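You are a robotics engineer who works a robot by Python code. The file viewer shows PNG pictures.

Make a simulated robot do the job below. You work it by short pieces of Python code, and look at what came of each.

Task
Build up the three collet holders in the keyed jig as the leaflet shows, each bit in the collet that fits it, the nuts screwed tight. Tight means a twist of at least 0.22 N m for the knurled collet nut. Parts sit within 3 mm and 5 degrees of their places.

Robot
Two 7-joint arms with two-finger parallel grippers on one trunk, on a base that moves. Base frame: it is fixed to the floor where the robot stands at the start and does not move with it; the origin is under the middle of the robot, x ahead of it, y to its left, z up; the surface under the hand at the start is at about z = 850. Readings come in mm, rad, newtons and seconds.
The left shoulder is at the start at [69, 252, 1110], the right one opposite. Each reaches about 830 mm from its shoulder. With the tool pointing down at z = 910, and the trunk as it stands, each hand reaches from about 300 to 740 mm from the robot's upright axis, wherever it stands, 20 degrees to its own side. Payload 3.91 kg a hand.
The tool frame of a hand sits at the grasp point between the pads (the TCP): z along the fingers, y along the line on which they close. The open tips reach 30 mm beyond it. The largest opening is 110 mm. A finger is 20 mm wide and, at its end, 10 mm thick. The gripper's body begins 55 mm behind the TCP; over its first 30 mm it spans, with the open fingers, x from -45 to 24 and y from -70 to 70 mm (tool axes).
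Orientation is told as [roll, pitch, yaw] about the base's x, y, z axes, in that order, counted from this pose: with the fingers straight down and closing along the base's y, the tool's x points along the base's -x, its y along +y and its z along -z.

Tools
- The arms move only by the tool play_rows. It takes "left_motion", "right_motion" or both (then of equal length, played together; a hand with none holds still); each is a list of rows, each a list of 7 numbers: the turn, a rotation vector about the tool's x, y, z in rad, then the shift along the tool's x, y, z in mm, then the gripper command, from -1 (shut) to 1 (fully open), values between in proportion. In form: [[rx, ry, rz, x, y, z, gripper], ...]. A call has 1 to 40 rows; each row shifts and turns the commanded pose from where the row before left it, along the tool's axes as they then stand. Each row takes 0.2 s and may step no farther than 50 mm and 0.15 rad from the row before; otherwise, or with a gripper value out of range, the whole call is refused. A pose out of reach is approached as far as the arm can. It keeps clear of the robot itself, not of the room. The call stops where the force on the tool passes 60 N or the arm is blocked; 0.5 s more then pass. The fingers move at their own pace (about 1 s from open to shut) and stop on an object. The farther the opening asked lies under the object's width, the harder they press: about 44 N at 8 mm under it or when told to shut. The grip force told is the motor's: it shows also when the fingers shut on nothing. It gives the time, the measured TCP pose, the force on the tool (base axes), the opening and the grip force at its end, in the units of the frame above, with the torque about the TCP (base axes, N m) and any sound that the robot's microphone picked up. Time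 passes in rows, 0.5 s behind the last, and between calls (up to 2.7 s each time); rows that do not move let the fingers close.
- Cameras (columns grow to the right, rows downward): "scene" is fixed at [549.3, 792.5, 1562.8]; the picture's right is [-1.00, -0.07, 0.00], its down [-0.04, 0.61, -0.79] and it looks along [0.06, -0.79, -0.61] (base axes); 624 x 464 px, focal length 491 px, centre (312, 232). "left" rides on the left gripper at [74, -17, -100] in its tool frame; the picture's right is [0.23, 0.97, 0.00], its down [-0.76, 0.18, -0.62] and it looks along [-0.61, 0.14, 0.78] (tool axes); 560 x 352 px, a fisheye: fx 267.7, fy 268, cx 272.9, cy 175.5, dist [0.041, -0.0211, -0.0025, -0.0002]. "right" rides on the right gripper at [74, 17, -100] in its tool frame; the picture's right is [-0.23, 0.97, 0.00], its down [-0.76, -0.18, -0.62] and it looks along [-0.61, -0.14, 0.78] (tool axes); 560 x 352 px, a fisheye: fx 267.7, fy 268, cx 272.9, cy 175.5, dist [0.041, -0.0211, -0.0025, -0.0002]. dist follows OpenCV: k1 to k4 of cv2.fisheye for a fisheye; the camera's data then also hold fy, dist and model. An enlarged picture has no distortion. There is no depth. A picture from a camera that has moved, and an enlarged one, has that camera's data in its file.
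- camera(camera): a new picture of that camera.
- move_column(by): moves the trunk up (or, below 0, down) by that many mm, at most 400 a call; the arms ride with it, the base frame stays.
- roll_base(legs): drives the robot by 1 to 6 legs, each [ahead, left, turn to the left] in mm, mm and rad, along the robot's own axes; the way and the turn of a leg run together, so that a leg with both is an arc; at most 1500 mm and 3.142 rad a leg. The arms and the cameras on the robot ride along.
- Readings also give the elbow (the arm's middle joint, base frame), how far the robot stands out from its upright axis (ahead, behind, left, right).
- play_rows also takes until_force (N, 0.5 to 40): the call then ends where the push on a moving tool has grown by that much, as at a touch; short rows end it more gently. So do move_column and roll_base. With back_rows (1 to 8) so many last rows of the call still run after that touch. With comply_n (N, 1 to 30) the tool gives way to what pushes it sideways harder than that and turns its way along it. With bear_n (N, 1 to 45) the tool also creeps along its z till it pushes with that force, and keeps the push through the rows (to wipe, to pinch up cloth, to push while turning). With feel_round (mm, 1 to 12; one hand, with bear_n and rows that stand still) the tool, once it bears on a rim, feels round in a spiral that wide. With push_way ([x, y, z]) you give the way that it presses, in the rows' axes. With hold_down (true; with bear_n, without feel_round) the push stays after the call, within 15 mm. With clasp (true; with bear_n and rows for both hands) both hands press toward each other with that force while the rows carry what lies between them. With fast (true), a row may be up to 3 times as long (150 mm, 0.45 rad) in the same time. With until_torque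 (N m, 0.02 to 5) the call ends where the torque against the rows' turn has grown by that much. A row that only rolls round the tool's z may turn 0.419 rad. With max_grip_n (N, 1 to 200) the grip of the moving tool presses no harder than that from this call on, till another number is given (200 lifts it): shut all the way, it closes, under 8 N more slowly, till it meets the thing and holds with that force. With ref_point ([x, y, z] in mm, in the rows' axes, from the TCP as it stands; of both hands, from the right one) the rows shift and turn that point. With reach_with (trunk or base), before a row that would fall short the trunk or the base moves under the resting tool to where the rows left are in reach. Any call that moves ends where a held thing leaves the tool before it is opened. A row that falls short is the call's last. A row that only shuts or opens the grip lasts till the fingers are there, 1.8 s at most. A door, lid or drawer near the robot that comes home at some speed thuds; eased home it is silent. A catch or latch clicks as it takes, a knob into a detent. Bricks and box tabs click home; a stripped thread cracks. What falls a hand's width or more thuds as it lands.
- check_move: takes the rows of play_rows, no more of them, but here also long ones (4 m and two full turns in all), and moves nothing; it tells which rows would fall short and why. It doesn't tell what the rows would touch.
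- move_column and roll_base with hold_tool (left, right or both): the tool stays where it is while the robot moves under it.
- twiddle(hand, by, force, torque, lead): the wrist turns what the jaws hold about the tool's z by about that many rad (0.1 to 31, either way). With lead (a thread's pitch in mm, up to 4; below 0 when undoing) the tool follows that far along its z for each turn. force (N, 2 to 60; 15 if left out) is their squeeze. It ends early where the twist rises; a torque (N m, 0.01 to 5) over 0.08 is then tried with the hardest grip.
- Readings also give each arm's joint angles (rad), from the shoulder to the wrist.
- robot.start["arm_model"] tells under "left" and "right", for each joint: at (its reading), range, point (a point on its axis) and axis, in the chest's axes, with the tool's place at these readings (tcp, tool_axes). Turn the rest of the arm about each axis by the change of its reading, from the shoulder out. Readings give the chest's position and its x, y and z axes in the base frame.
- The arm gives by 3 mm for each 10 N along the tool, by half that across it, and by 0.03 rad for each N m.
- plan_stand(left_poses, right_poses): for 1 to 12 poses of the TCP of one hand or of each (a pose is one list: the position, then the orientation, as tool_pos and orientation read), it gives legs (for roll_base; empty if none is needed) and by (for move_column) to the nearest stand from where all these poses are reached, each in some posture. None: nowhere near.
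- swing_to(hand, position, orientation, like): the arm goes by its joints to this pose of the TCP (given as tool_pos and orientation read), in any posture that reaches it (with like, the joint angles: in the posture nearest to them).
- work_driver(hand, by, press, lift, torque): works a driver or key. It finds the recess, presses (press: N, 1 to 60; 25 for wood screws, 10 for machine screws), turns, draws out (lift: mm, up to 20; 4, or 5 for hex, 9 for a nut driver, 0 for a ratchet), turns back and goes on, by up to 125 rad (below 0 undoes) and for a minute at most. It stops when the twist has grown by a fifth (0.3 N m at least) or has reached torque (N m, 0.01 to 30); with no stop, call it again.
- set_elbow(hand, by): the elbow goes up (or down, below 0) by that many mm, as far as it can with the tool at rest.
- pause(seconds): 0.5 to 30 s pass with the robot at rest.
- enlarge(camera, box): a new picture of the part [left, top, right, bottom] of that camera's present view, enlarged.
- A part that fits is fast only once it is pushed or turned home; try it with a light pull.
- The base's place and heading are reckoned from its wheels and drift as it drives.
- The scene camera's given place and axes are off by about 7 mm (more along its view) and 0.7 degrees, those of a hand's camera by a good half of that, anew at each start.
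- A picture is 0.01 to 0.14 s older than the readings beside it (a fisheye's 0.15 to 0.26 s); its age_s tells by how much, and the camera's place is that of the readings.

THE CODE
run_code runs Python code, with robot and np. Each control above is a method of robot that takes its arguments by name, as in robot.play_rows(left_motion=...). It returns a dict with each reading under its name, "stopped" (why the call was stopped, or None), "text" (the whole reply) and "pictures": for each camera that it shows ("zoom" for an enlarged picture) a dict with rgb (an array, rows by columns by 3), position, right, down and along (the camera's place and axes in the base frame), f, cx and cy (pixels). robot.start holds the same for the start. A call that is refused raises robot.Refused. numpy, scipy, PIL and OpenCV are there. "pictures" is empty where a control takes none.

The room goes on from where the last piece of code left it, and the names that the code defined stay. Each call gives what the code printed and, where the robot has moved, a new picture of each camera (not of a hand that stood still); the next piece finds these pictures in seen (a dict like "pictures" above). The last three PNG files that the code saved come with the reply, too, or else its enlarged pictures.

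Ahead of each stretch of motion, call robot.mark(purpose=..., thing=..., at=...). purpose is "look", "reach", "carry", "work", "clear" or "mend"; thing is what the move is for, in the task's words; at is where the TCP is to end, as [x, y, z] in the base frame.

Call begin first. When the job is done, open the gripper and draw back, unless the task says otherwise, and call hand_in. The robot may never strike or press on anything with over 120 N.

Request:
begin()

```text
The code runs in /workdir/runs/start0.
time: 0.0
left_tool_pos: [431.6, 31.3, 1151.3]
left_orientation: [-0.001, 0.002, 0.001]
left_wrist_force: [0.0, 0.6, 0.5]
left_torque: [0.01, 0.03, -0.02]
left_finger_gap: 109.8
left_finger_force: 0.0
left_joint angles: [2.601, 0.302, -1.511, 1.628, -1.054, 1.742, -1.751]
left_elbow: [351.2, 321.8, 1275.6]
right_tool_pos: [323.7, -286.5, 1175.7]
right_orientation: [0.001, 0.0, 0.0]
right_wrist_force: [0.4, -0.3, -0.2]
right_torque: [-0.01, 0.05, 0.01]
right_finger_gap: 109.9
right_finger_force: 0.3
right_joint angles: [0.496, 2.278, 0.607, 2.133, 2.457, -1.583, 0.803]
right_elbow: [97.4, -494.2, 1337.6]
trunk travel left (down, up): [-374.0, 140.0]
robot x, y, heading: [-0.8, -1.2, 0.003]
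stands out: [476.0, 300.0, 383.0, 574.0]
chest position: [52.3, -0.1, 1119.1]
chest axes: [[0.8744, 0.0, -0.4852], [0.0, 1.0, 0.0], [0.4852, 0.0, 0.8744]]
at 0 s; pictures: scene, right, left
```

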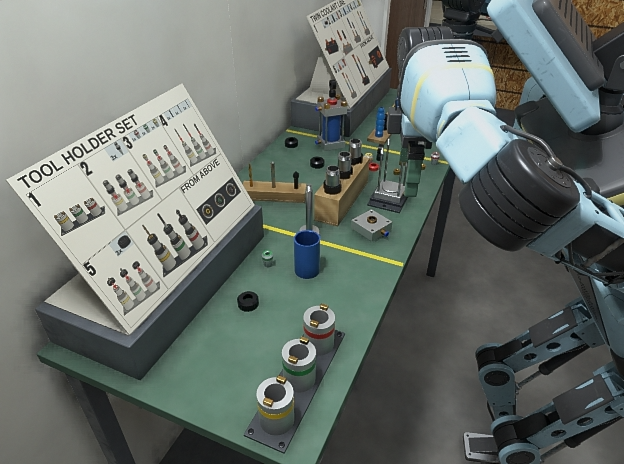

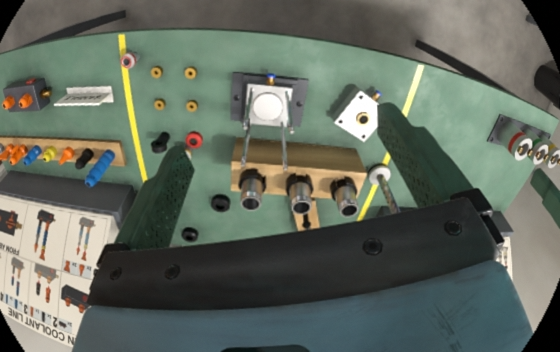

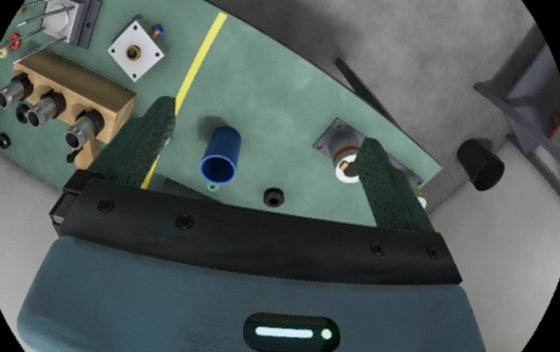

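```python
print(robot.start.keys())
print(robot.start['arm_model'])
for k,v in robot.start['pictures'].items():
    print(k,{a:b for a,b in v.items() if a!='rgb'})
r=robot.enlarge(camera='scene',box=[0,80,260,340])
print({a:(b if a!='rgb' else b.shape) for a,b in r['pictures']['zoom'].items()})
r=robot.enlarge(camera='scene',box=[220,110,450,290])
r=robot.enlarge(camera='scene',box=[220,280,370,464])
```

```text
dict_keys(['stopped', 'text', 'time', 'left_tool_pos', 'left_orientation', 'left_wrist_force', 'left_torque', 'left_finger_gap', 'left_finger_force', 'left_joint angles', 'left_elbow', 'right_tool_pos', 'right_orientation', 'right_wrist_force', 'right_torque', 'right_finger_gap', 'right_finger_force', 'right_joint angles', 'right_elbow', 'trunk travel left (down, up)', 'robot x, y, heading', 'stands out', 'chest position', 'chest axes', 'pictures', 'arm_model'])
{'left': {'at': [2.60019, 0.30107, -1.51076, 1.62909, -1.05366, 1.74271, -1.75091], 'range': [[-1.15192, 2.96706], [-0.40143, 2.56563], [-2.56563, 2.56563], [0.03491, 2.51327], [-2.86234, 2.86234], [-2.00713, 2.00713], [-3.00197, 3.00197]], 'point': [[20.0, 182.0, 0.0], [20.0, 252.0, 0.0], [69.1, 281.6, 81.7], [186.8, 322.1, 280.9], [208.9, 234.1, 329.2], [224.0, 31.7, 378.6], [250.7, 31.6, 330.5]], 'axis': [[0.0, -1.0, 0.0], [-0.857, 0.0, 0.5154], [-0.4922, -0.2966, -0.8184], [0.8646, -0.0573, -0.4992], [-0.0723, 0.9689, -0.2365], [0.8597, 0.1808, 0.4778], [-0.4859, 0.0005, 0.874]], 'slides': [False, False, False, False, False, False, False], 'tcp': [316.3, 31.6, 212.5], 'tool_axes': [[-0.874, -0.0016, -0.4859], [-0.0011, 1.0, -0.0012], [0.4859, -0.0005, -0.874]]}, 'right': {'at': [0.49498, 2.27748, 0.60737, 2.13332, 2.45812, -1.58336, 0.80233], 'range': [[-1.15192, 2.96706], [-0.40143, 2.56563], [-2.56563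, 2.56563], [0.03491, 2.51327], [-2.86234, 2.86234], [-2.00713, 2.00713], [-3.00197, 3.00197]], 'point': [[20.0, -182.0, 0.0], [20.0, -252.0, 0.0], [-10.8, -327.9, 57.0], [-67.2, -494.0, 213.3], [-7.6, -436.7, 274.4], [118.0, -286.5, 347.2], [144.7, -286.5, 299.1]], 'axis': [[0.0, -1.0, 0.0], [-0.88, 0.0, -0.475], [-0.3084, -0.7606, 0.5713], [-0.7989, 0.5331, 0.2784], [0.6013, 0.7191, 0.3484], [0.6286, -0.6949, 0.3493], [0.4857, 0.0, -0.8741]], 'slides': [False, False, False, False, False, False, False], 'tcp': [210.3, -286.5, 181.1], 'tool_axes': [[-0.8741, -0.0002, -0.4857], [-0.0002, 1.0, -0.0001], [0.4857, 0.0, -0.8741]]}}
scene {'position': array([ 549.3,  792.5, 1562.8]), 'right': array([-0.9975, -0.0709,  0.    ]), 'down': array([-0.0432,  0.6081, -0.7927]), 'along': array([ 0.0562, -0.7907, -0.6097]), 'f': 490.7, 'cx': 312.0, 'cy': 232.0, 'age_s': 0.071}
right {'position': array([ 249.9, -269.2, 1275.7]), 'right': array([ 2.273e-01,  9.738e-01, -3.000e-04]), 'down': array([ 0.7618, -0.1776,  0.6229]), 'along': array([ 0.6066, -0.1418, -0.7822]), 'f': 267.7, 'cx': 272.9, 'cy': 175.5, 'fy': 268.0, 'dist': array([ 0.041 , -0.0211, -0.0025, -0.0002]), 'model': 'fisheye', 'age_s': 0.179}
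left {'position': array([ 358.1,   14.3, 1252.7]), 'right': array([-2.300e-01,  9.732e-01, -4.000e-04]), 'down': array([0.7618, 0.1803, 0.6222]), 'along': array([ 0.6056,  0.1429, -0.7828]), 'f': 267.7, 'cx': 272.9, 'cy': 175.5, 'fy': 268.0, 'dist': array([ 0.041 , -0.0211, -0.0025, -0.0002]), 'model': 'fisheye', 'age_s': 0.236}
{'position': array([ 549.3,  792.5, 1562.8]), 'right': array([-0.9975, -0.0709,  0.    ]), 'down': array([-0.0432,  0.6081, -0.7927]), 'along': array([ 0.0562, -0.7907, -0.6097]), 'f': 875.8, 'cx': 556.8, 'cy': 271.3, 'age_s': 0.071, 'rgb': (464, 624, 3)}
at 0 s; pictures: 002_zoom.png, 003_zoom.png, 004_zoom.png
```

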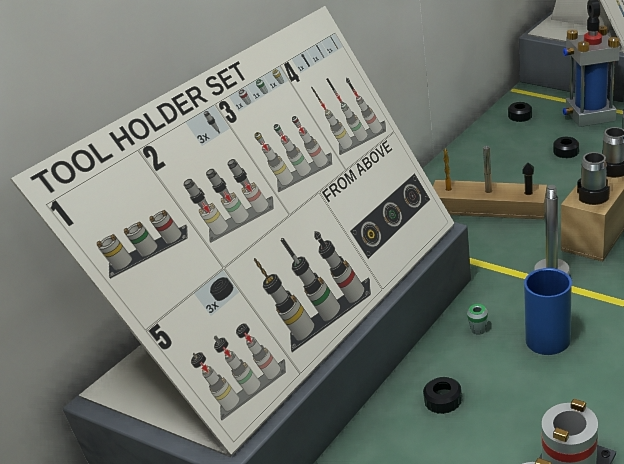

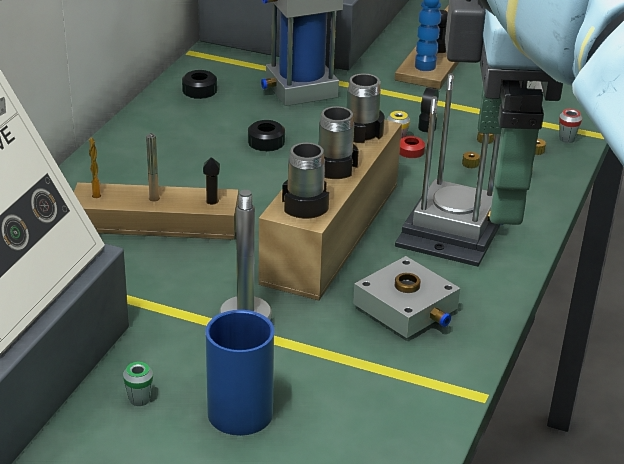

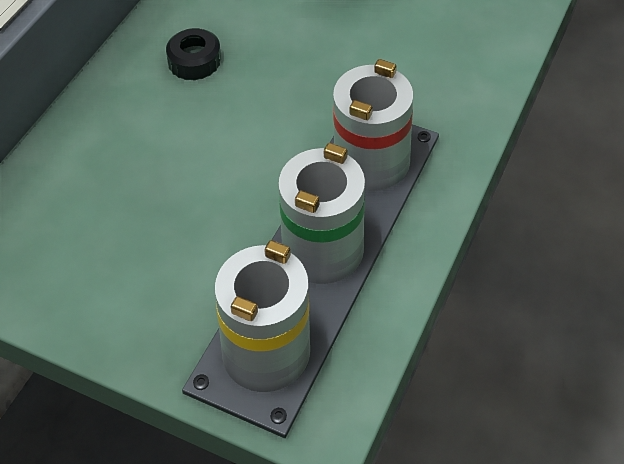

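```python
from PIL import Image
import cv2
def zoom(cam,box,name=None):
    r=robot.enlarge(camera=cam,box=list(box))
    p=r['pictures']['zoom']
    if name: Image.fromarray(p['rgb']).save(name)
    return p
z1=zoom('scene',[70,130,174,208])
z2=zoom('scene',[125,95,229,185])
z3=zoom('scene',[120,200,224,278])
```

```text
at 0 s; pictures: 005_zoom.png, 006_zoom.png, 007_zoom.png
```

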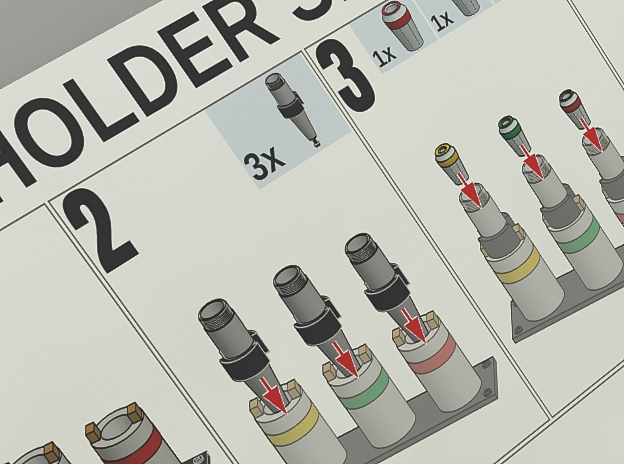

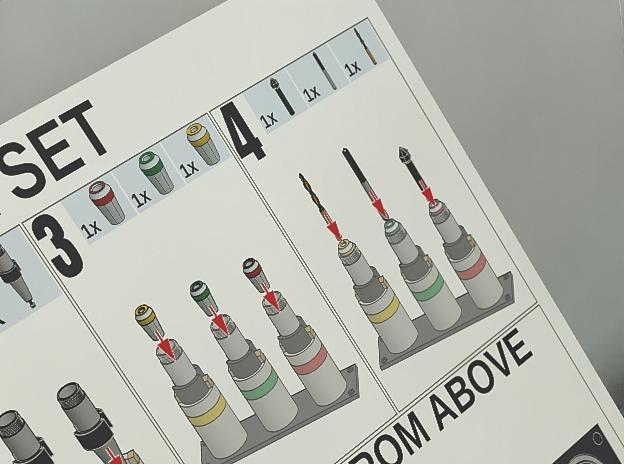

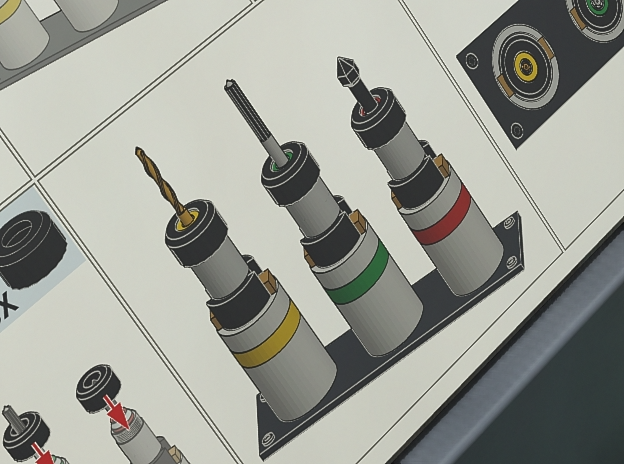

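```python
z4=zoom('scene',[80,232,184,320])
z5=zoom('scene',[175,165,255,225])
z6=zoom('scene',[235,150,315,210])
```

```text
at 0 s; pictures: 008_zoom.png, 009_zoom.png, 010_zoom.png
```

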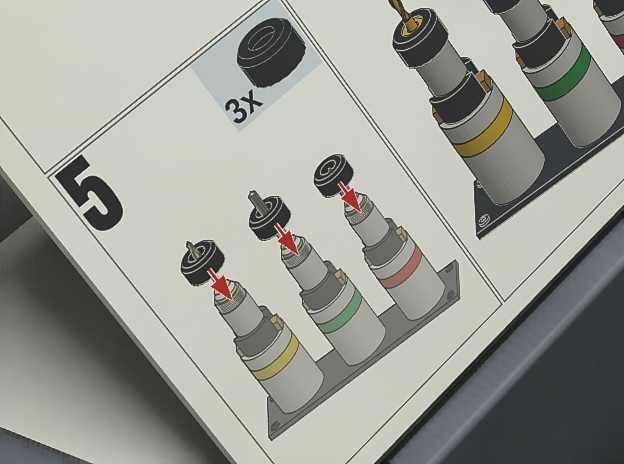

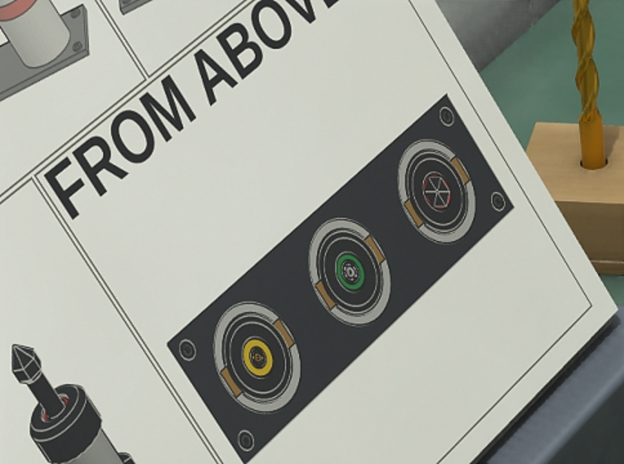

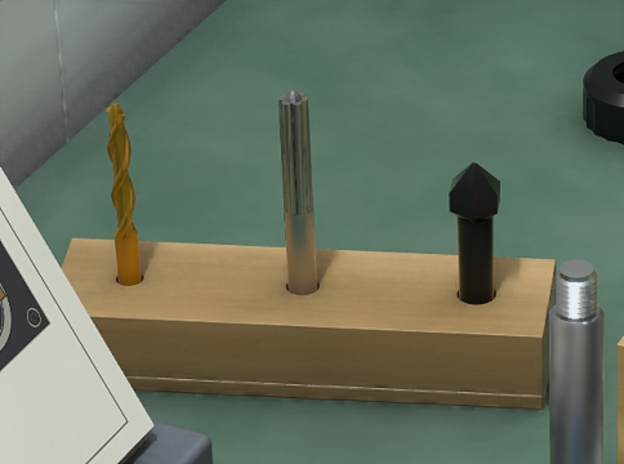

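```python
zs_hold=zoom('scene',[305,130,401,202])
zs_far=zoom('scene',[355,135,451,207])
zs_nuts=zoom('scene',[270,120,350,180])
```

```text
at 0 s; pictures: 011_zoom.png, 012_zoom.png, 013_zoom.png
```

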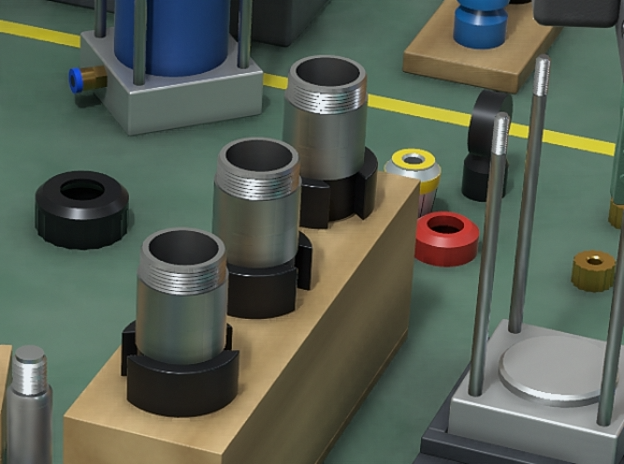

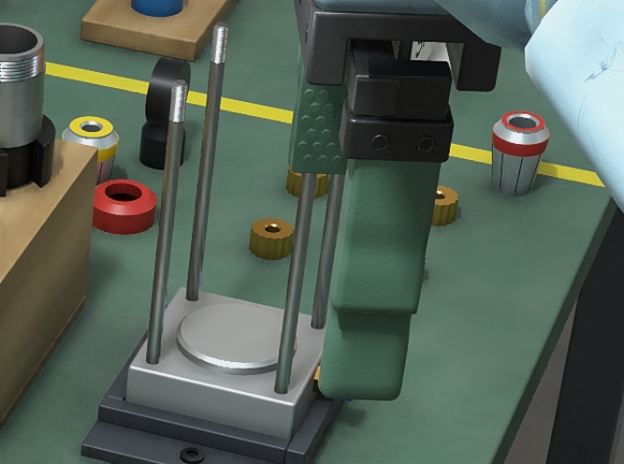

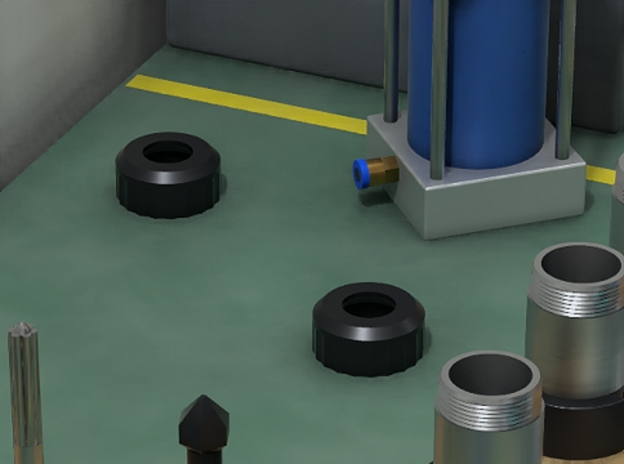

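```python
zr_hold=zoom('right',[220,130,380,240])
zr_small=zoom('right',[100,40,260,160])
zr_nuts=zoom('right',[140,120,290,250])
for z in (zr_hold,zr_small,zr_nuts):print({a:(b if a!='rgb' else b.shape) for a,b in z.items()})
```

```text
{'position': array([ 249.9, -269.2, 1275.7]), 'right': array([ 2.273e-01,  9.738e-01, -3.000e-04]), 'down': array([ 0.7618, -0.1776,  0.6229]), 'along': array([ 0.6066, -0.1418, -0.7822]), 'f': 886.9, 'cx': 180.2, 'cy': 245.4, 'age_s': 0.179, 'rgb': (560, 560, 3)}
{'position': array([ 249.9, -269.2, 1275.7]), 'right': array([ 2.273e-01,  9.738e-01, -3.000e-04]), 'down': array([ 0.7618, -0.1776,  0.6229]), 'along': array([ 0.6066, -0.1418, -0.7822]), 'f': 724.4, 'cx': 594.8, 'cy': 533.6, 'age_s': 0.179, 'rgb': (560, 560, 3)}
{'position': array([ 249.9, -269.2, 1275.7]), 'right': array([ 2.273e-01,  9.738e-01, -3.000e-04]), 'down': array([ 0.7618, -0.1776,  0.6229]), 'along': array([ 0.6066, -0.1418, -0.7822]), 'f': 909.0, 'cx': 500.2, 'cy': 242.8, 'age_s': 0.179, 'rgb': (560, 560, 3)}
at 0 s; pictures: 014_zoom.png, 015_zoom.png, 016_zoom.png
```

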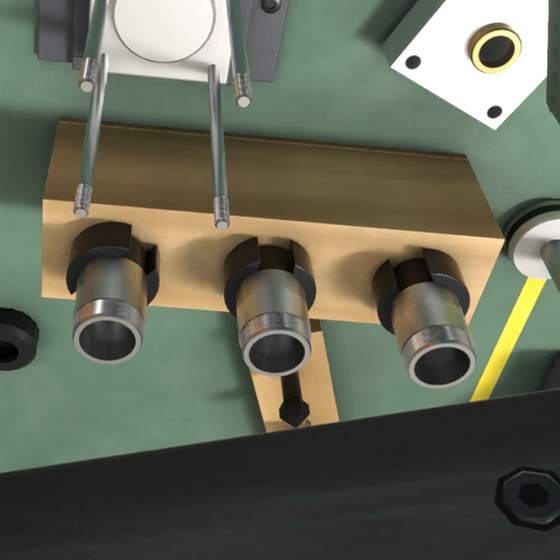

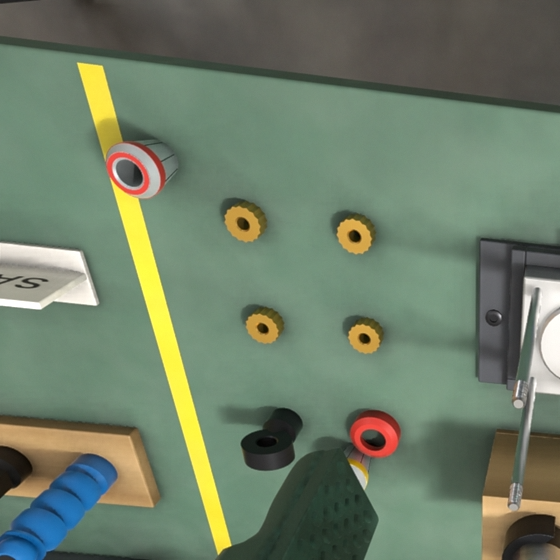

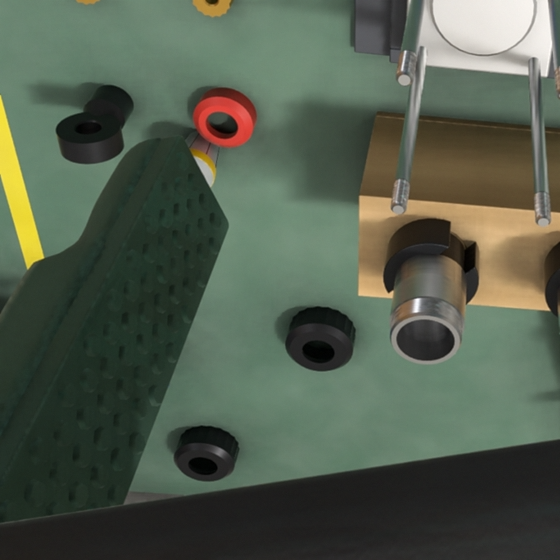

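```python
zl_hold=zoom('left',[0,30,170,170])
zl_small=zoom('left',[180,120,320,220])
zl_jig=zoom('left',[300,110,440,220])
```

```text
at 0 s; pictures: 017_zoom.png, 018_zoom.png, 019_zoom.png
```

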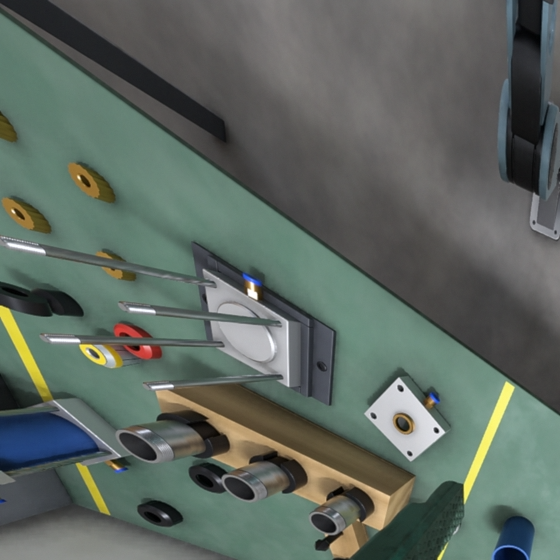

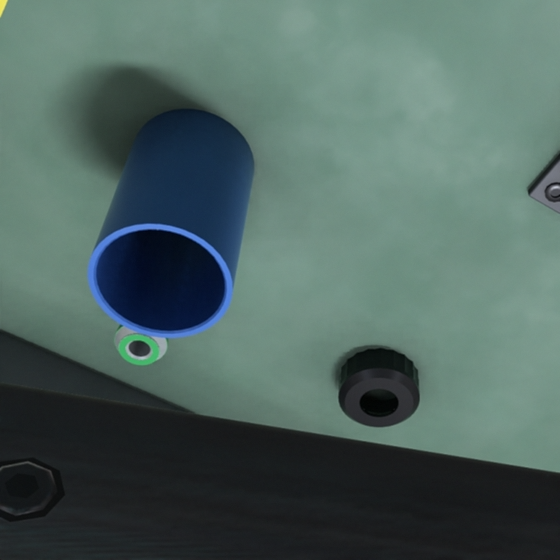

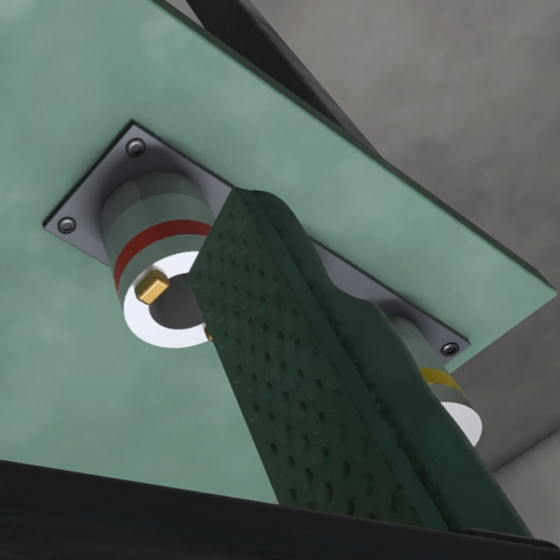

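```python
np.set_printoptions(precision=2,suppress=True,linewidth=160)
def ray(p,u,v):
    if p.get('model')=='fisheye':
        K=np.array([[p['f'],0,p['cx']],[0,p['fy'],p['cy']],[0,0,1.]])
        xy=cv2.fisheye.undistortPoints(np.array([[[u,v]]],float),K,np.array(p['dist'],float))[0,0]
    else:
        xy=((u-p['cx'])/p['f'],(v-p['cy'])/p['f'])
    d=p['along']+xy[0]*p['right']+xy[1]*p['down']
    return np.array(p['position'],float),d/np.linalg.norm(d)
def proj(p,X):
    X=np.atleast_2d(np.array(X,float))-p['position']
    c=np.stack([X@p['right'],X@p['down'],X@p['along']],1)
    if p.get('model')=='fisheye':
        K=np.array([[p['f'],0,p['cx']],[0,p['fy'],p['cy']],[0,0,1.]])
        return cv2.fisheye.distortPoints((c[:,:2]/c[:,2:]).reshape(-1,1,2),K,np.array(p['dist'],float)).reshape(-1,2)
    return np.stack([p['cx']+p['f']*c[:,0]/c[:,2],p['cy']+p['f']*c[:,1]/c[:,2]],1)
def onz(p,u,v,z):
    o,d=ray(p,u,v); return o+d*(z-o[2])/d[2]
def tri(*obs):
    A=np.zeros((3,3));b=np.zeros(3)
    rs=[ray(*o) for o in obs]
    for o,d in rs:
        M=np.eye(3)-np.outer(d,d);A+=M;b+=M@o
    X=np.linalg.solve(A,b)
    return X,[round(float(np.linalg.norm(np.cross(X-o,d))),1) for o,d in rs]
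print('H1',tri((zs_hold,182,249),(zr_hold,442,362),(zl_hold,325,521)), tri((zr_hold,442,362),(zl_hold,325,521)))
print('H2',tri((zs_hold,257,158),(zr_hold,276,350),(zl_hold,240,487)), tri((zr_hold,276,350),(zl_hold,240,487)))
print('H3',tri((zs_hold,327,73),(zr_hold,107,339),(zl_hold,137,445)), tri((zr_hold,107,339),(zl_hold,137,445)))
print('Cy',tri((zs_hold,413,160),(zl_hold,94,353)))
print('Cr',tri((zs_far,521,121),(zr_small,128,172)))
print('N_near',tri((zs_hold,82,189),(zr_nuts,319,350),(zl_hold,203,478)))
print('N_far',tri((zs_nuts,168,151),(zr_nuts,203,465),(zl_hold,156,514)))
zs_jig=zoom('scene',[235,295,355,455])
zs_g=zoom('scene',[228,225,332,315])
zs_bits=z6
```

```text
H1 (array([ 571.42, -219.41,  979.59]), [4.7, 4.0, 4.8]) (array([ 565.56, -218.72,  987.56]), [1.9, 1.9])
H2 (array([ 546.14, -293.75,  979.07]), [5.9, 3.9, 4.9]) (array([ 541.62, -292.28,  987.07]), [1.4, 1.4])
H3 (array([ 520.04, -367.64,  979.55]), [7.0, 4.4, 4.8]) (array([ 516.63, -365.41,  987.62]), [1.5, 1.5])
Cy (array([ 476.31, -505.63,  864.04]), [5.2, 5.2])
Cr (array([ 278.01, -527.15,  859.49]), [2.5, 2.5])
N_near (array([ 624.52, -476.75,  860.92]), [6.1, 4.8, 4.8])
N_far (array([ 714.22, -595.66,  860.22]), [5.3, 6.6, 2.2])
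at 0 s; pictures: 020_zoom.png, 021_zoom.png
```

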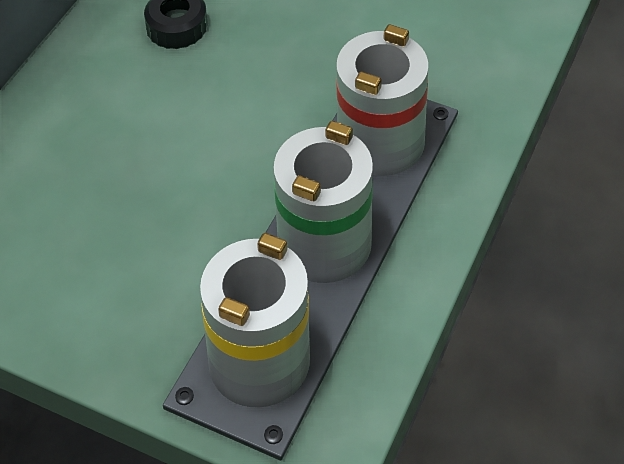

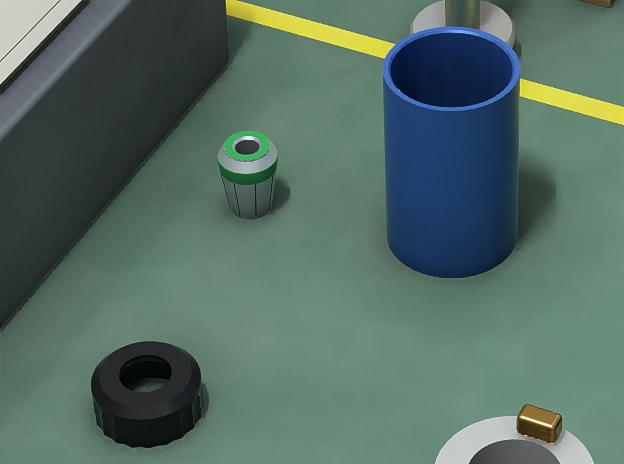

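```python
zs_a=zoom('scene',[340,180,420,245])
zr_a=zoom('right',[300,55,430,185])
zl_a=zoom('left',[90,5,240,135])
```

```text
at 0 s; pictures: 022_zoom.png, 023_zoom.png, 024_zoom.png
```

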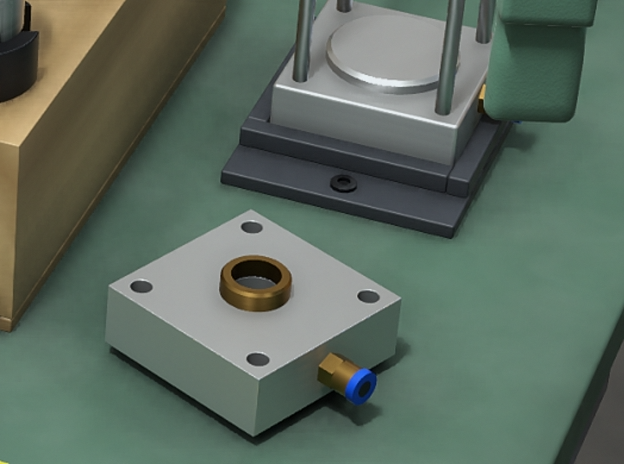

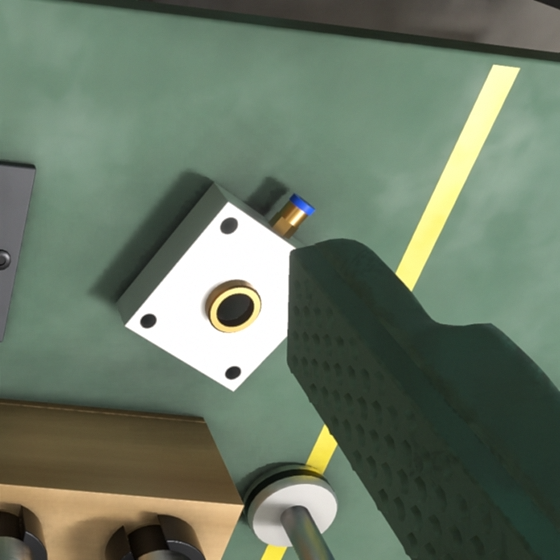

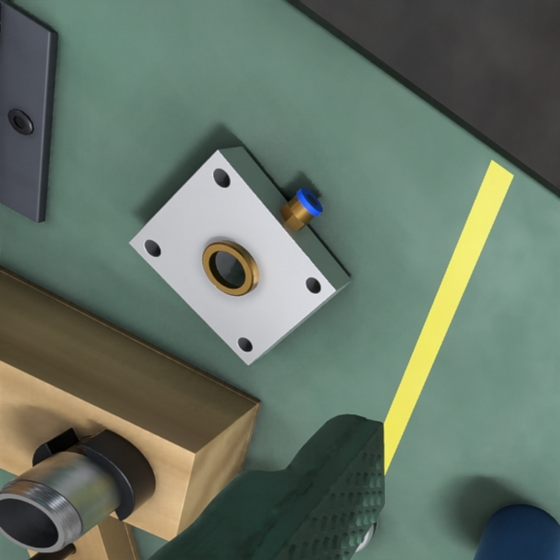

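```python
zr_jig=zoom('right',[480,105,560,185])
zr_b=zoom('right',[220,65,325,175])
zl_b=zoom('left',[10,0,110,100])
```

```text
at 0 s; pictures: 025_zoom.png, 026_zoom.png, 027_zoom.png
```

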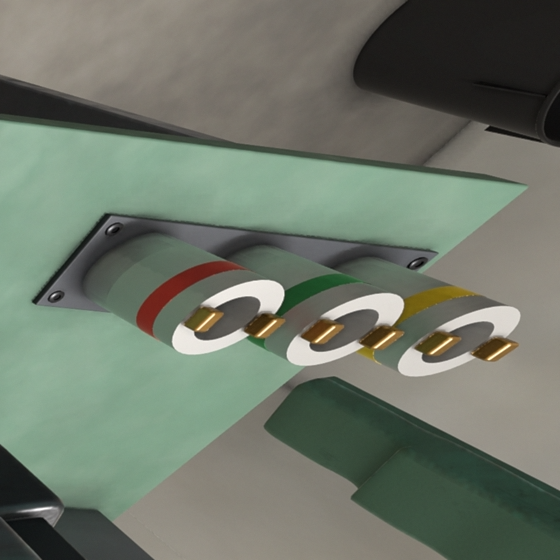

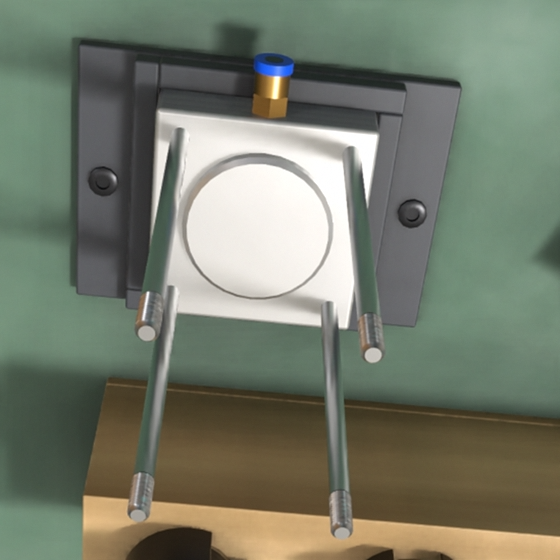

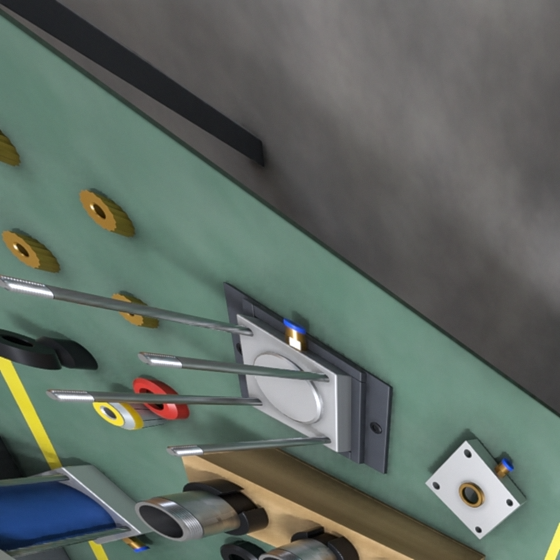

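```python
from scipy.spatial.transform import Rotation as Rot
from scipy.optimize import least_squares
for n,z in list(globals().items()):
    if n.startswith('zs_'): z['cam']='scene'
    if n.startswith('zr_'): z['cam']='right'
    if n.startswith('zl_'): z['cam']='left'
OBS={
'pA':[(zs_a,252,227),(zr_a,148,321),(zl_a,152,248)],
'pB':[(zs_a,368,296),(zr_a,229,225),(zl_a,222,178)],
'pC':[(zs_a,258,359),(zl_a,313,285)],
'pD':[(zs_a,141,286),(zr_a,233,373),(zl_a,245,344)],
'bush':[(zs_a,255,272),(zr_a,234,308),(zl_a,229,268)],
'scr':[(zs_a,343,182),(zr_b,412,213),(zl_a,20,121)],
't1':[(zr_a,494,65),(zl_a,492,160)],
't2':[(zr_a,520,68),(zl_a,514,176)],
'js1':[(zs_jig,440,113),(zl_jig,135,147),(zr_jig,113,229)],
'js2':[(zl_jig,67,225),(zr_jig,56,296)],
'js3':[(zs_jig,273,434),(zl_jig,450,349),(zr_jig,419,263)],
'Jr':[(zs_jig,382.5,65),(zr_jig,229,317)],
'Jg':[(zs_jig,323,166),(zr_jig,345,325)],
'Jy':[(zs_jig,254,284),(zr_jig,460,341)],
'tc':[(zr_jig,528,185),(zl_jig,556,289)],
'rod1':[(zs_hold,502,117),(zr_b,342,533),(zl_b,169,452)],
'rod2':[(zs_hold,543,60),(zr_b,138,516),(zl_b,50,395)],
'blue':[(zs_g,452,68),(zl_small,161,280)],
'Cg':[(zs_g,247,146),(zl_small,139,349)],
'N1':[(zs_g,145,374),(zl_small,379,402)],
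'H1':[(zs_hold,182,249),(zr_hold,442,362),(zl_hold,325,521)],
'H2':[(zs_hold,257,158),(zr_hold,276,350),(zl_hold,240,487)],
'H3':[(zs_hold,327,73),(zr_hold,107,339),(zl_hold,137,445)],
'Cy':[(zs_hold,413,160),(zl_hold,94,353)],
'Cr':[(zs_far,521,121),(zr_small,128,172)],
'N2':[(zs_hold,82,189),(zr_nuts,319,350),(zl_hold,203,478)],
'N3':[(zs_nuts,168,151),(zr_nuts,203,465),(zl_hold,156,514)],
}
CAL={c:np.zeros(6) for c in ('scene','left','right')}
def corr(p,cal=None):
    c=(cal or CAL)[p['cam']]
    R=np.stack([p['right'],p['down'],p['along']],1)
    U,_,Vt=np.linalg.svd(R);R=U@Vt
    R2=R@Rot.from_rotvec(c[3:]).as_matrix()
    q=dict(p);q['position']=p['position']+R@c[:3]
    q['right'],q['down'],q['along']=R2.T
    return q
names=list(OBS)
groups=[['pA','pB','pC','pD'],['t1','t2','tc'],['js1','js2','js3'],['Jr','Jg','Jy'],['H1','H2','H3'],['N1','N2','N3'],['Cg','Cy','Cr'],['rod1','rod2']]
def res(x):
    cal={'scene':x[:6],'left':x[6:12],'right':x[12:18]}
    P=dict(zip(names,x[18:].reshape(-1,3)))
    r=[]
    for n in names:
        for p,u,v in OBS[n]:
            r+=list((proj(corr(p,cal),P[n])[0]-[u,v])/1.2)
    r+=list(x[:3]/[5,5,8])+list(x[3:6]/0.009)
    for k in (6,12): r+=list(x[k:k+3]/[3,3,4])+list(x[k+3:k+6]/0.005)
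    for g in groups:
        zz=np.array([P[n][2] for n in g]); r+=list((zz-zz.mean())/0.3)
    return np.array(r)
x0=np.concatenate([np.zeros(18)]+[tri(*OBS[n])[0] for n in names])
s=least_squares(res,x0,x_scale='jac')
print(s.cost,len(s.fun))
CAL={'scene':s.x[:6],'left':s.x[6:12],'right':s.x[12:18]}
for c in CAL: print(c,CAL[c][:3],np.degrees(CAL[c][3:]))
P=dict(zip(names,s.x[18:].reshape(-1,3)))
for n in names: print(n,P[n],[np.round(proj(corr(p),P[n])[0]-[u,v],1) for p,u,v in OBS[n]])
```

```text
39.55213326438691 178
scene [ 4.77 -3.95 -4.68] [ 0.29 -0.14 -0.61]
left [1.   1.84 0.75] [-0.15 -0.22  0.04]
right [-0.81 -1.1   3.77] [-0.18 -0.16  0.13]
pA [ 472.39 -206.65  878.16] [array([-1.1, -0.7]), array([ 0.4, -0.6]), array([ 0.3, -1.1])]
pB [ 434.21 -168.94  878.2 ] [array([-1. ,  0.1]), array([ 0.4, -0. ]), array([-0.2, -1.2])]
pC [ 471.55 -130.69  878.19] [array([-0.7, -0.3]), array([ 0.5, -1. ])]
pD [ 510.04 -168.37  878.13] [array([-0.5, -0.5]), array([ 0.4, -0.6]), array([-0.1, -0.2])]
bush [ 471.95 -168.96  885.02] [array([0.7, 1.8]), array([0.9, 1.2]), array([-2.2,  0.3])]
scr [ 436.62 -268.89  856.59] [array([-0.6,  0.2]), array([0.3, 0.1]), array([-0.3, -0.7])]
t1 [402.16 -52.06 850.08] [array([-0.2,  0.1]), array([ 0.2, -0.1])]
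t2 [406.15 -40.98 850.03] [array([0.3, 0.4]), array([-0.1, -0.4])]
js1 [537.64 170.13 854.91] [array([-0.1, -0.3]), array([-0. ,  0.2]), array([ 0.1, -0.3])]
js2 [588.03 152.66 854.93] [array([-0.1,  0.1]), array([ 0.1, -0.2])]
js3 [617.73 397.62 854.96] [array([-0.1, -0.1]), array([0.5, 0.4]), array([-0.5, -0.7])]
Jr [574.5  196.42 924.45] [array([-0.1,  0.4]), array([-0.3, -0.2])]
Jg [601.86 275.51 924.22] [array([1.7, 0.3]), array([0.4, 2.8])]
Jy [630.92 355.48 924.48] [array([0.1, 0.4]), array([-0.4, -0.3])]
tc [569.05 433.47 850.08] [array([-0.1, -1.7]), array([-0.5,  1.2])]
rod1 [ 454.01 -302.42 1003.9 ] [array([-0.6, -1.8]), array([-0.2, -0.8]), array([ 1.5, -0.5])]
rod2 [ 436.21 -353.05 1003.82] [array([-0.6, -2.7]), array([ 0. , -1.3]), array([1. , 0.1])]
blue [613.95 -10.96 937.72] [array([0.5, 0.5]), array([-0.4,  0.6])]
Cg [702.2  -21.32 882.37] [array([-0.1, -0.8]), array([ 0.6, -0.2])]
N1 [724.19 101.9  867.26] [array([-0.3, -0.1]), array([ 0.1, -0.5])]
H1 [ 571.23 -221.9   984.94] [array([1.2, 1.3]), array([-0.5,  1.5]), array([-0.4,  1.9])]
H2 [ 545.68 -295.37  984.82] [array([1.1, 0. ]), array([-0.1,  1.1]), array([0.3, 1.1])]
H3 [ 519.77 -368.88  985.08] [array([0.3, 0.1]), array([-1. , -0.5]), array([1.2, 1. ])]
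Cy [ 476.1  -490.48  882.46] [array([-0.2,  0.4]), array([-0.3, -0.2])]
Cr [ 280.35 -514.44  882.47] [array([0.9, 1. ]), array([-0.4,  1.2])]
N2 [ 624.71 -477.47  867.28] [array([0.6, 0.3]), array([-1. ,  0.1]), array([1.3, 1.9])]
N3 [ 714.93 -596.93  867.17] [array([0. , 0.6]), array([ 1. , -0.3]), array([-3.2,  2.2])]
at 0 s; pictures: none, as the robot has not moved
```

```python
def cz(p,u,v,z): return onz(corr(p),u,v,z)
def ctri(*obs): return tri(*[(corr(p),u,v) for p,u,v in obs])
def width(p,X,du):
    q=corr(p); return du*((np.array(X)-q['position'])@q['along'])/q['f']
def zat(p,u,v,xy):
    o,d=ray(corr(p),u,v); t=((np.array(xy[:2])-o[:2])@d[:2])/(d[:2]@d[:2]); return o+t*d
def Z(cam,box):
    p=zoom(cam,box); p['cam']=cam; return p
def circ(c,r,n=72,ax=None):
    t=np.linspace(0,2*np.pi,n+1); return np.array(c,float)+r*np.stack([np.cos(t),np.sin(t),0*t],1)
def overlay(p,curves,name,scale=2,crop=None,col=(255,0,255)):
    im=cv2.resize(p['rgb'],None,fx=scale,fy=scale,interpolation=cv2.INTER_CUBIC)
    q=corr(p)
    for c in curves:
        uv=(proj(q,c)+0.5)*scale-0.5
        if len(uv)==1: cv2.drawMarker(im,tuple(int(round(a)) for a in uv[0]),col,cv2.MARKER_CROSS,12,1)
        else: cv2.polylines(im,[np.round(uv*16).astype(np.int32)],False,col,1,cv2.LINE_AA,4)
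    if crop: im=im[crop[1]*scale:crop[3]*scale,crop[0]*scale:crop[2]*scale]
    Image.fromarray(im).save(name)
print('nose',width(zs_hold,P['H1'],91),'flange',width(zs_hold,P['H1']-[0,0,45],116),'bore',width(zs_hold,P['H1'],70))
print('jig od',width(zs_jig,P['Jy'],107),'bore',width(zs_jig,P['Jy'],63))
print('collet',width(zs_g,P['Cg'],60),'top',width(zs_g,P['Cg'],44),'bore',width(zs_g,P['Cg'],24),'bottom',width(zs_g,P['Cg']-[0,0,32],43))
print('nut',width(zs_g,P['N1'],110),'hole',width(zs_g,P['N1'],53))
print('blue',width(zs_g,P['blue'],136))
print('csk tip',ctri((zs_bits,474,163),(zr_hold,296,428)))
zs_h1=Z('scene',[310,160,358,198]); zs_h2=Z('scene',[328,135,380,180])
zs_rod=Z('scene',[275,170,365,240])
```

```text
nose 33.406457541963654 flange 43.583717426373035 bore 25.697275032279737
jig od 55.854491827137686 bore 32.88628958046424
collet 25.412980971582964 top 18.636186045827504 bore 10.165192388633185 bottom 18.542016379027835
nut 42.79305293199826 hole 20.618470958144616
blue 55.079686996055514
csk tip (array([ 668.45, -299.1 ,  929.39]), [0.4, 0.4])
at 0 s; pictures: 028_zoom.png, 029_zoom.png, 030_zoom.png
```

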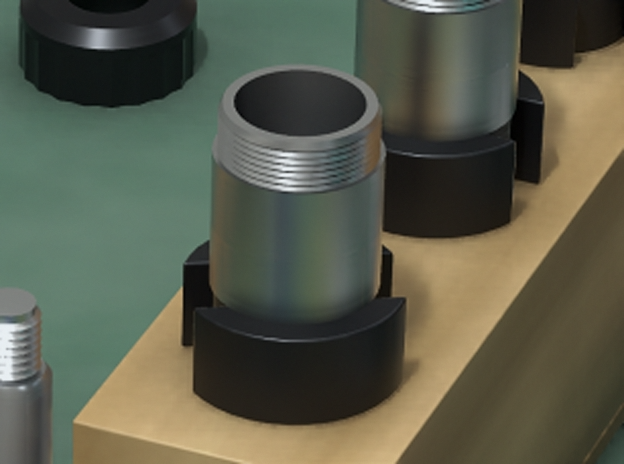

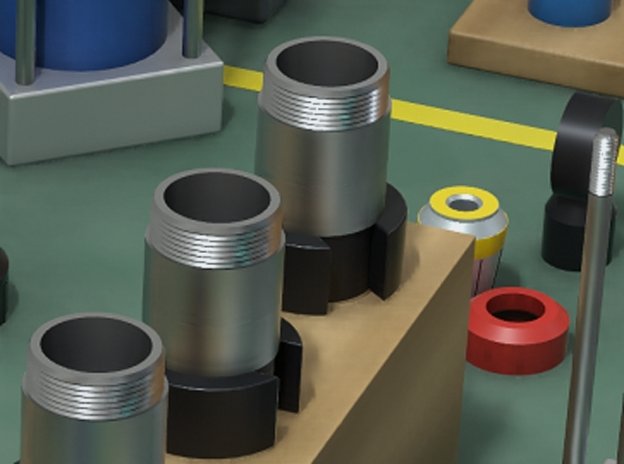

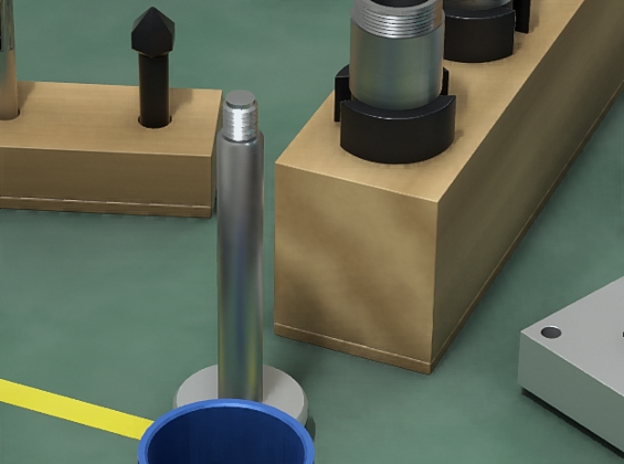

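```python
b1=cz(zs_rod,431,374,850);b2=cz(zs_rod,274,337,850)
print('block corners',b1,b2,zat(zs_rod,437,202,b1),zat(zs_rod,276,162,b2))
print('block top',ctri((zs_rod,437,202),(zr_hold,504,238),(zl_a,195,454)),ctri((zs_hold,420,181),(zr_hold,43,199)))
pr=cz(zs_rod,241,398,864);print('piston',pr,zat(zs_rod,240,99,pr),ctri((zs_rod,241,398),(zr_a,294,513)))
k1=cz(zs_bits,542,408,850);k2=cz(zs_bits,130,391,850);print('bit block',k1,k2,zat(zs_bits,544,337,k1))
zt=zat(zs_bits,544,337,k1)[2]
for n,(u,v),(ut,vt),w in (('drill',(129,279),(114,104),22),('reamer',(302,287),(293,95),29),('csk',(477,296),(474,163),35)):
    X=cz(zs_bits,u,v,zt);print(n,X,zat(zs_bits,ut,vt,X),width(zs_bits,X,w))
print('csk head',width(zs_bits,[668,-299,920],52))
print('bit block top',[cz(zs_bits,u,v,zt) for u,v in ((555,259),(72,238),(544,337))])
# keys
for n,pts in (('r',((396,31),(368,79))),('g',((339,129),(306,184))),('y',((272,242),(234,307)))):
    a=cz(zs_jig,*pts[0],932.5);b=cz(zs_jig,*pts[1],932.5);d=b-a;print(n,a,b,(a+b)/2,np.degrees(np.arctan2(d[1],d[0])),np.linalg.norm(d))
d=P['Jy']-P['Jr'];print(np.degrees(np.arctan2(d[1],d[0])),np.linalg.norm(d))
d=P['js3']-P['js1'];print(np.degrees(np.arctan2(d[1],d[0])),np.linalg.norm(d))
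sc=dict(robot.start['pictures']['scene']);sc['cam']='scene'
for n,(u,v) in dict(lf1=(141,378),lf2=(264,240),tcorner=(37,355),edge=(315,463),edge2=(403,266),edge3=(450,165),back=(243,172)).items(): print(n,cz(sc,u,v,850))
a=cz(sc,141,378,850);print(zat(sc,131,344,a))
zr_h1=Z('right',[322,170,372,220]);zr_h2=Z('right',[277,168,327,218]);zr_h3=Z('right',[228,165,278,215])
```

```text
block corners [ 552.58 -176.62  850.  ] [ 612.32 -194.72  850.  ] [ 553.42 -176.61  926.34] [ 612.36 -194.72  928.17]
block top (array([ 553.6 , -177.09,  926.04]), [0.2, 0.2, 0.4]) (array([ 477.82, -392.11,  925.77]), [0.3, 0.3])
piston [ 619.99 -137.19  864.  ] [ 620.78 -137.12  989.94] (array([ 619.23, -133.58,  866.19]), [0.7, 0.7])
bit block [ 643.29 -272.98  850.  ] [ 784.13 -270.74  850.  ] [ 642.57 -273.05  878.57]
drill [ 787.16 -296.62  878.57] [ 787.5  -296.54  946.55] 7.521089431778262
reamer [ 727.59 -296.87  878.57] [ 727.56 -296.87  952.82] 9.888890939112844
csk [ 667.58 -296.55  878.57] [ 667.93 -296.51  930.49] 11.899937869814373
csk head 17.36309659672029
bit block top [array([ 643.27, -322.72,  878.57]), array([ 811.6 , -321.32,  878.57]), array([ 642.57, -273.05,  878.57])]
r [567.71 174.75 932.5 ] [581.95 215.48 932.5 ] [574.83 195.11 932.5 ] 70.73899238771617 43.15159454574088
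g [595.63 254.91 932.5 ] [610.19 295.18 932.5 ] [602.91 275.04 932.5 ] 70.11748750753159 42.81981993905759
y [623.97 334.41 932.5 ] [638.15 374.92 932.5 ] [631.06 354.66 932.5 ] 70.71198794837026 42.91639833538828
70.47112461715987 168.77323272705664
70.605795360014 241.18459915617598
lf1 [876.53 294.48 850.  ]
lf2 [ 724.92 -107.23  850.  ]
tcorner [1081.18  262.18  850.  ]
edge [564.66 419.42 850.  ]
edge2 [403.06 -41.97 850.  ]
edge3 [ 233.44 -510.84  850.  ]
back [ 834.57 -414.91  850.  ]
[875.02 293.48 938.63]
at 0 s; pictures: 031_zoom.png, 032_zoom.png, 033_zoom.png
```

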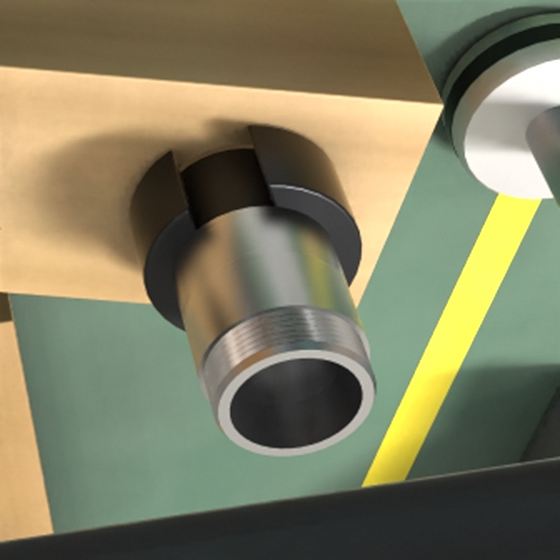

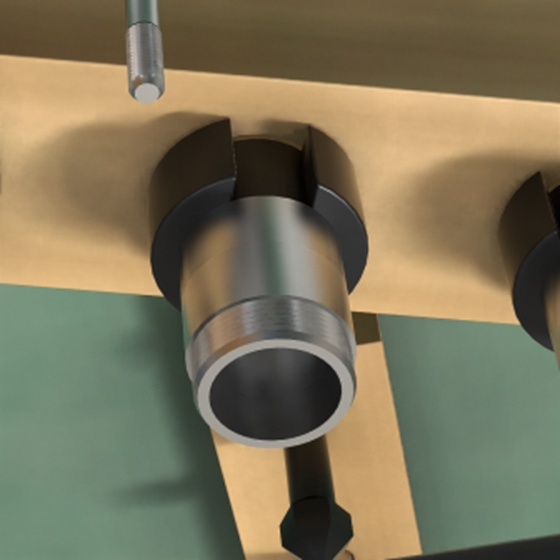

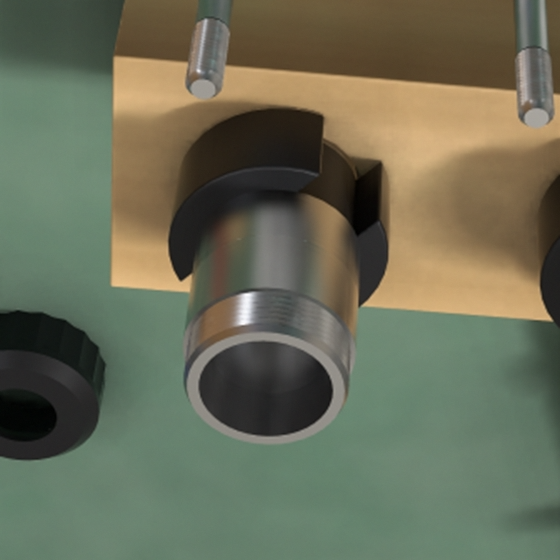

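```python
for n,p,bot,top,c in (('H1',zr_h1,((172,151),(248,126)),((189,211),(272,185)),(296.5,402.5)),('H2',zr_h2,((230,118),(309,123)),((235,177),(318,185)),(275.5,393.5)),('H3',zr_h3,((323,115),(382,162)),((321,175),(382,222)),(266,388))):
    a,b=[cz(p,*q,926.3) for q in bot]
    ta,tb=zat(p,*top[0],a),zat(p,*top[1],b)
    C=cz(p,*c,985)
    m=(a+b)/2-C;d=b-a
    a2,b2=[cz(p,*q,946) for q in top]; m2=(a2+b2)/2-C;d2=b2-a2
    print(n,C,ta[2],tb[2],'w',np.linalg.norm(d),'r',np.linalg.norm((a-C)[:2]),np.linalg.norm((b-C)[:2]),'ang',np.degrees(np.arctan2(m[1],m[0])),np.degrees(np.arctan2(d[1],d[0]))+90,np.degrees(np.arctan2(m2[1],m2[0])),np.degrees(np.arctan2(d2[1],d2[0]))+90)
a=cz(zs_jig,219,311,932.5);b=cz(zs_jig,243,319,932.5);print('key',np.linalg.norm(b-a))
def pose(x,y,z,yaw): return [x,y,z,0,0,np.radians(yaw)]
for hand in ('left','right'):
    for nm,pts in dict(all=[(631,355,980),(631,355,1080),(574,196,980),(520,-369,980),(520,-369,1100),(280,-514,885),(787,-297,940),(787,-297,1040),(715,-597,882),(724,102,882)],
                   hold=[(631,355,980),(631,355,1080),(574,196,980),(520,-369,980),(520,-369,1100)],
                   bits=[(631,355,980),(631,355,1080),(574,196,980),(520,-369,980),(520,-369,1100),(787,-297,940),(787,-297,1040)]).items():
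        r=robot.plan_stand(**{hand+'_poses':[pose(*q,-20) for q in pts]})
        print(hand,nm,r['text'] if r else r)
```

```text
H1 [ 572.54 -221.75  985.  ] 945.809365889363 945.9634281788274 w 16.63305770876521 r 22.682293506223804 22.815224631334008 ang -169.30347206601107 191.18849237261816 -170.31887152692929 190.6618030603073
H2 [ 546.71 -295.22  985.  ] 945.6669980795155 946.6125531168976 w 16.76623641913512 r 23.07501546522487 23.42301328215263 ang 160.85407221379265 162.12913096248036 161.25950979778162 159.61727867705716
H3 [ 520.83 -368.62  985.  ] 946.097961549599 945.9365957965938 w 17.382142940963025 r 23.208072172204748 22.962903456968473 ang 121.50776842733292 120.63543482445664 120.5934144247967 120.93077881886697
key 13.249943402377983
left all legs: [[150.0, -150.0, 0.0], [0.0, 0.0, -1.047]]
by: 0.0
left hold legs: [[225.0, -225.0, 0.0]]
by: 100.0
left bits legs: [[225.0, -225.0, 0.0], [0.0, 0.0, -0.524]]
by: 0.0
right all legs: [[300.0, 75.0, 0.0], [0.0, 0.0, 0.524]]
by: 100.0
right hold legs: [[150.0, 150.0, 0.0], [0.0, 0.0, 0.524]]
by: 0.0
right bits legs: [[300.0, 150.0, 0.0], [0.0, 0.0, 0.262]]
by: 100.0
at 0 s; pictures: scene
```

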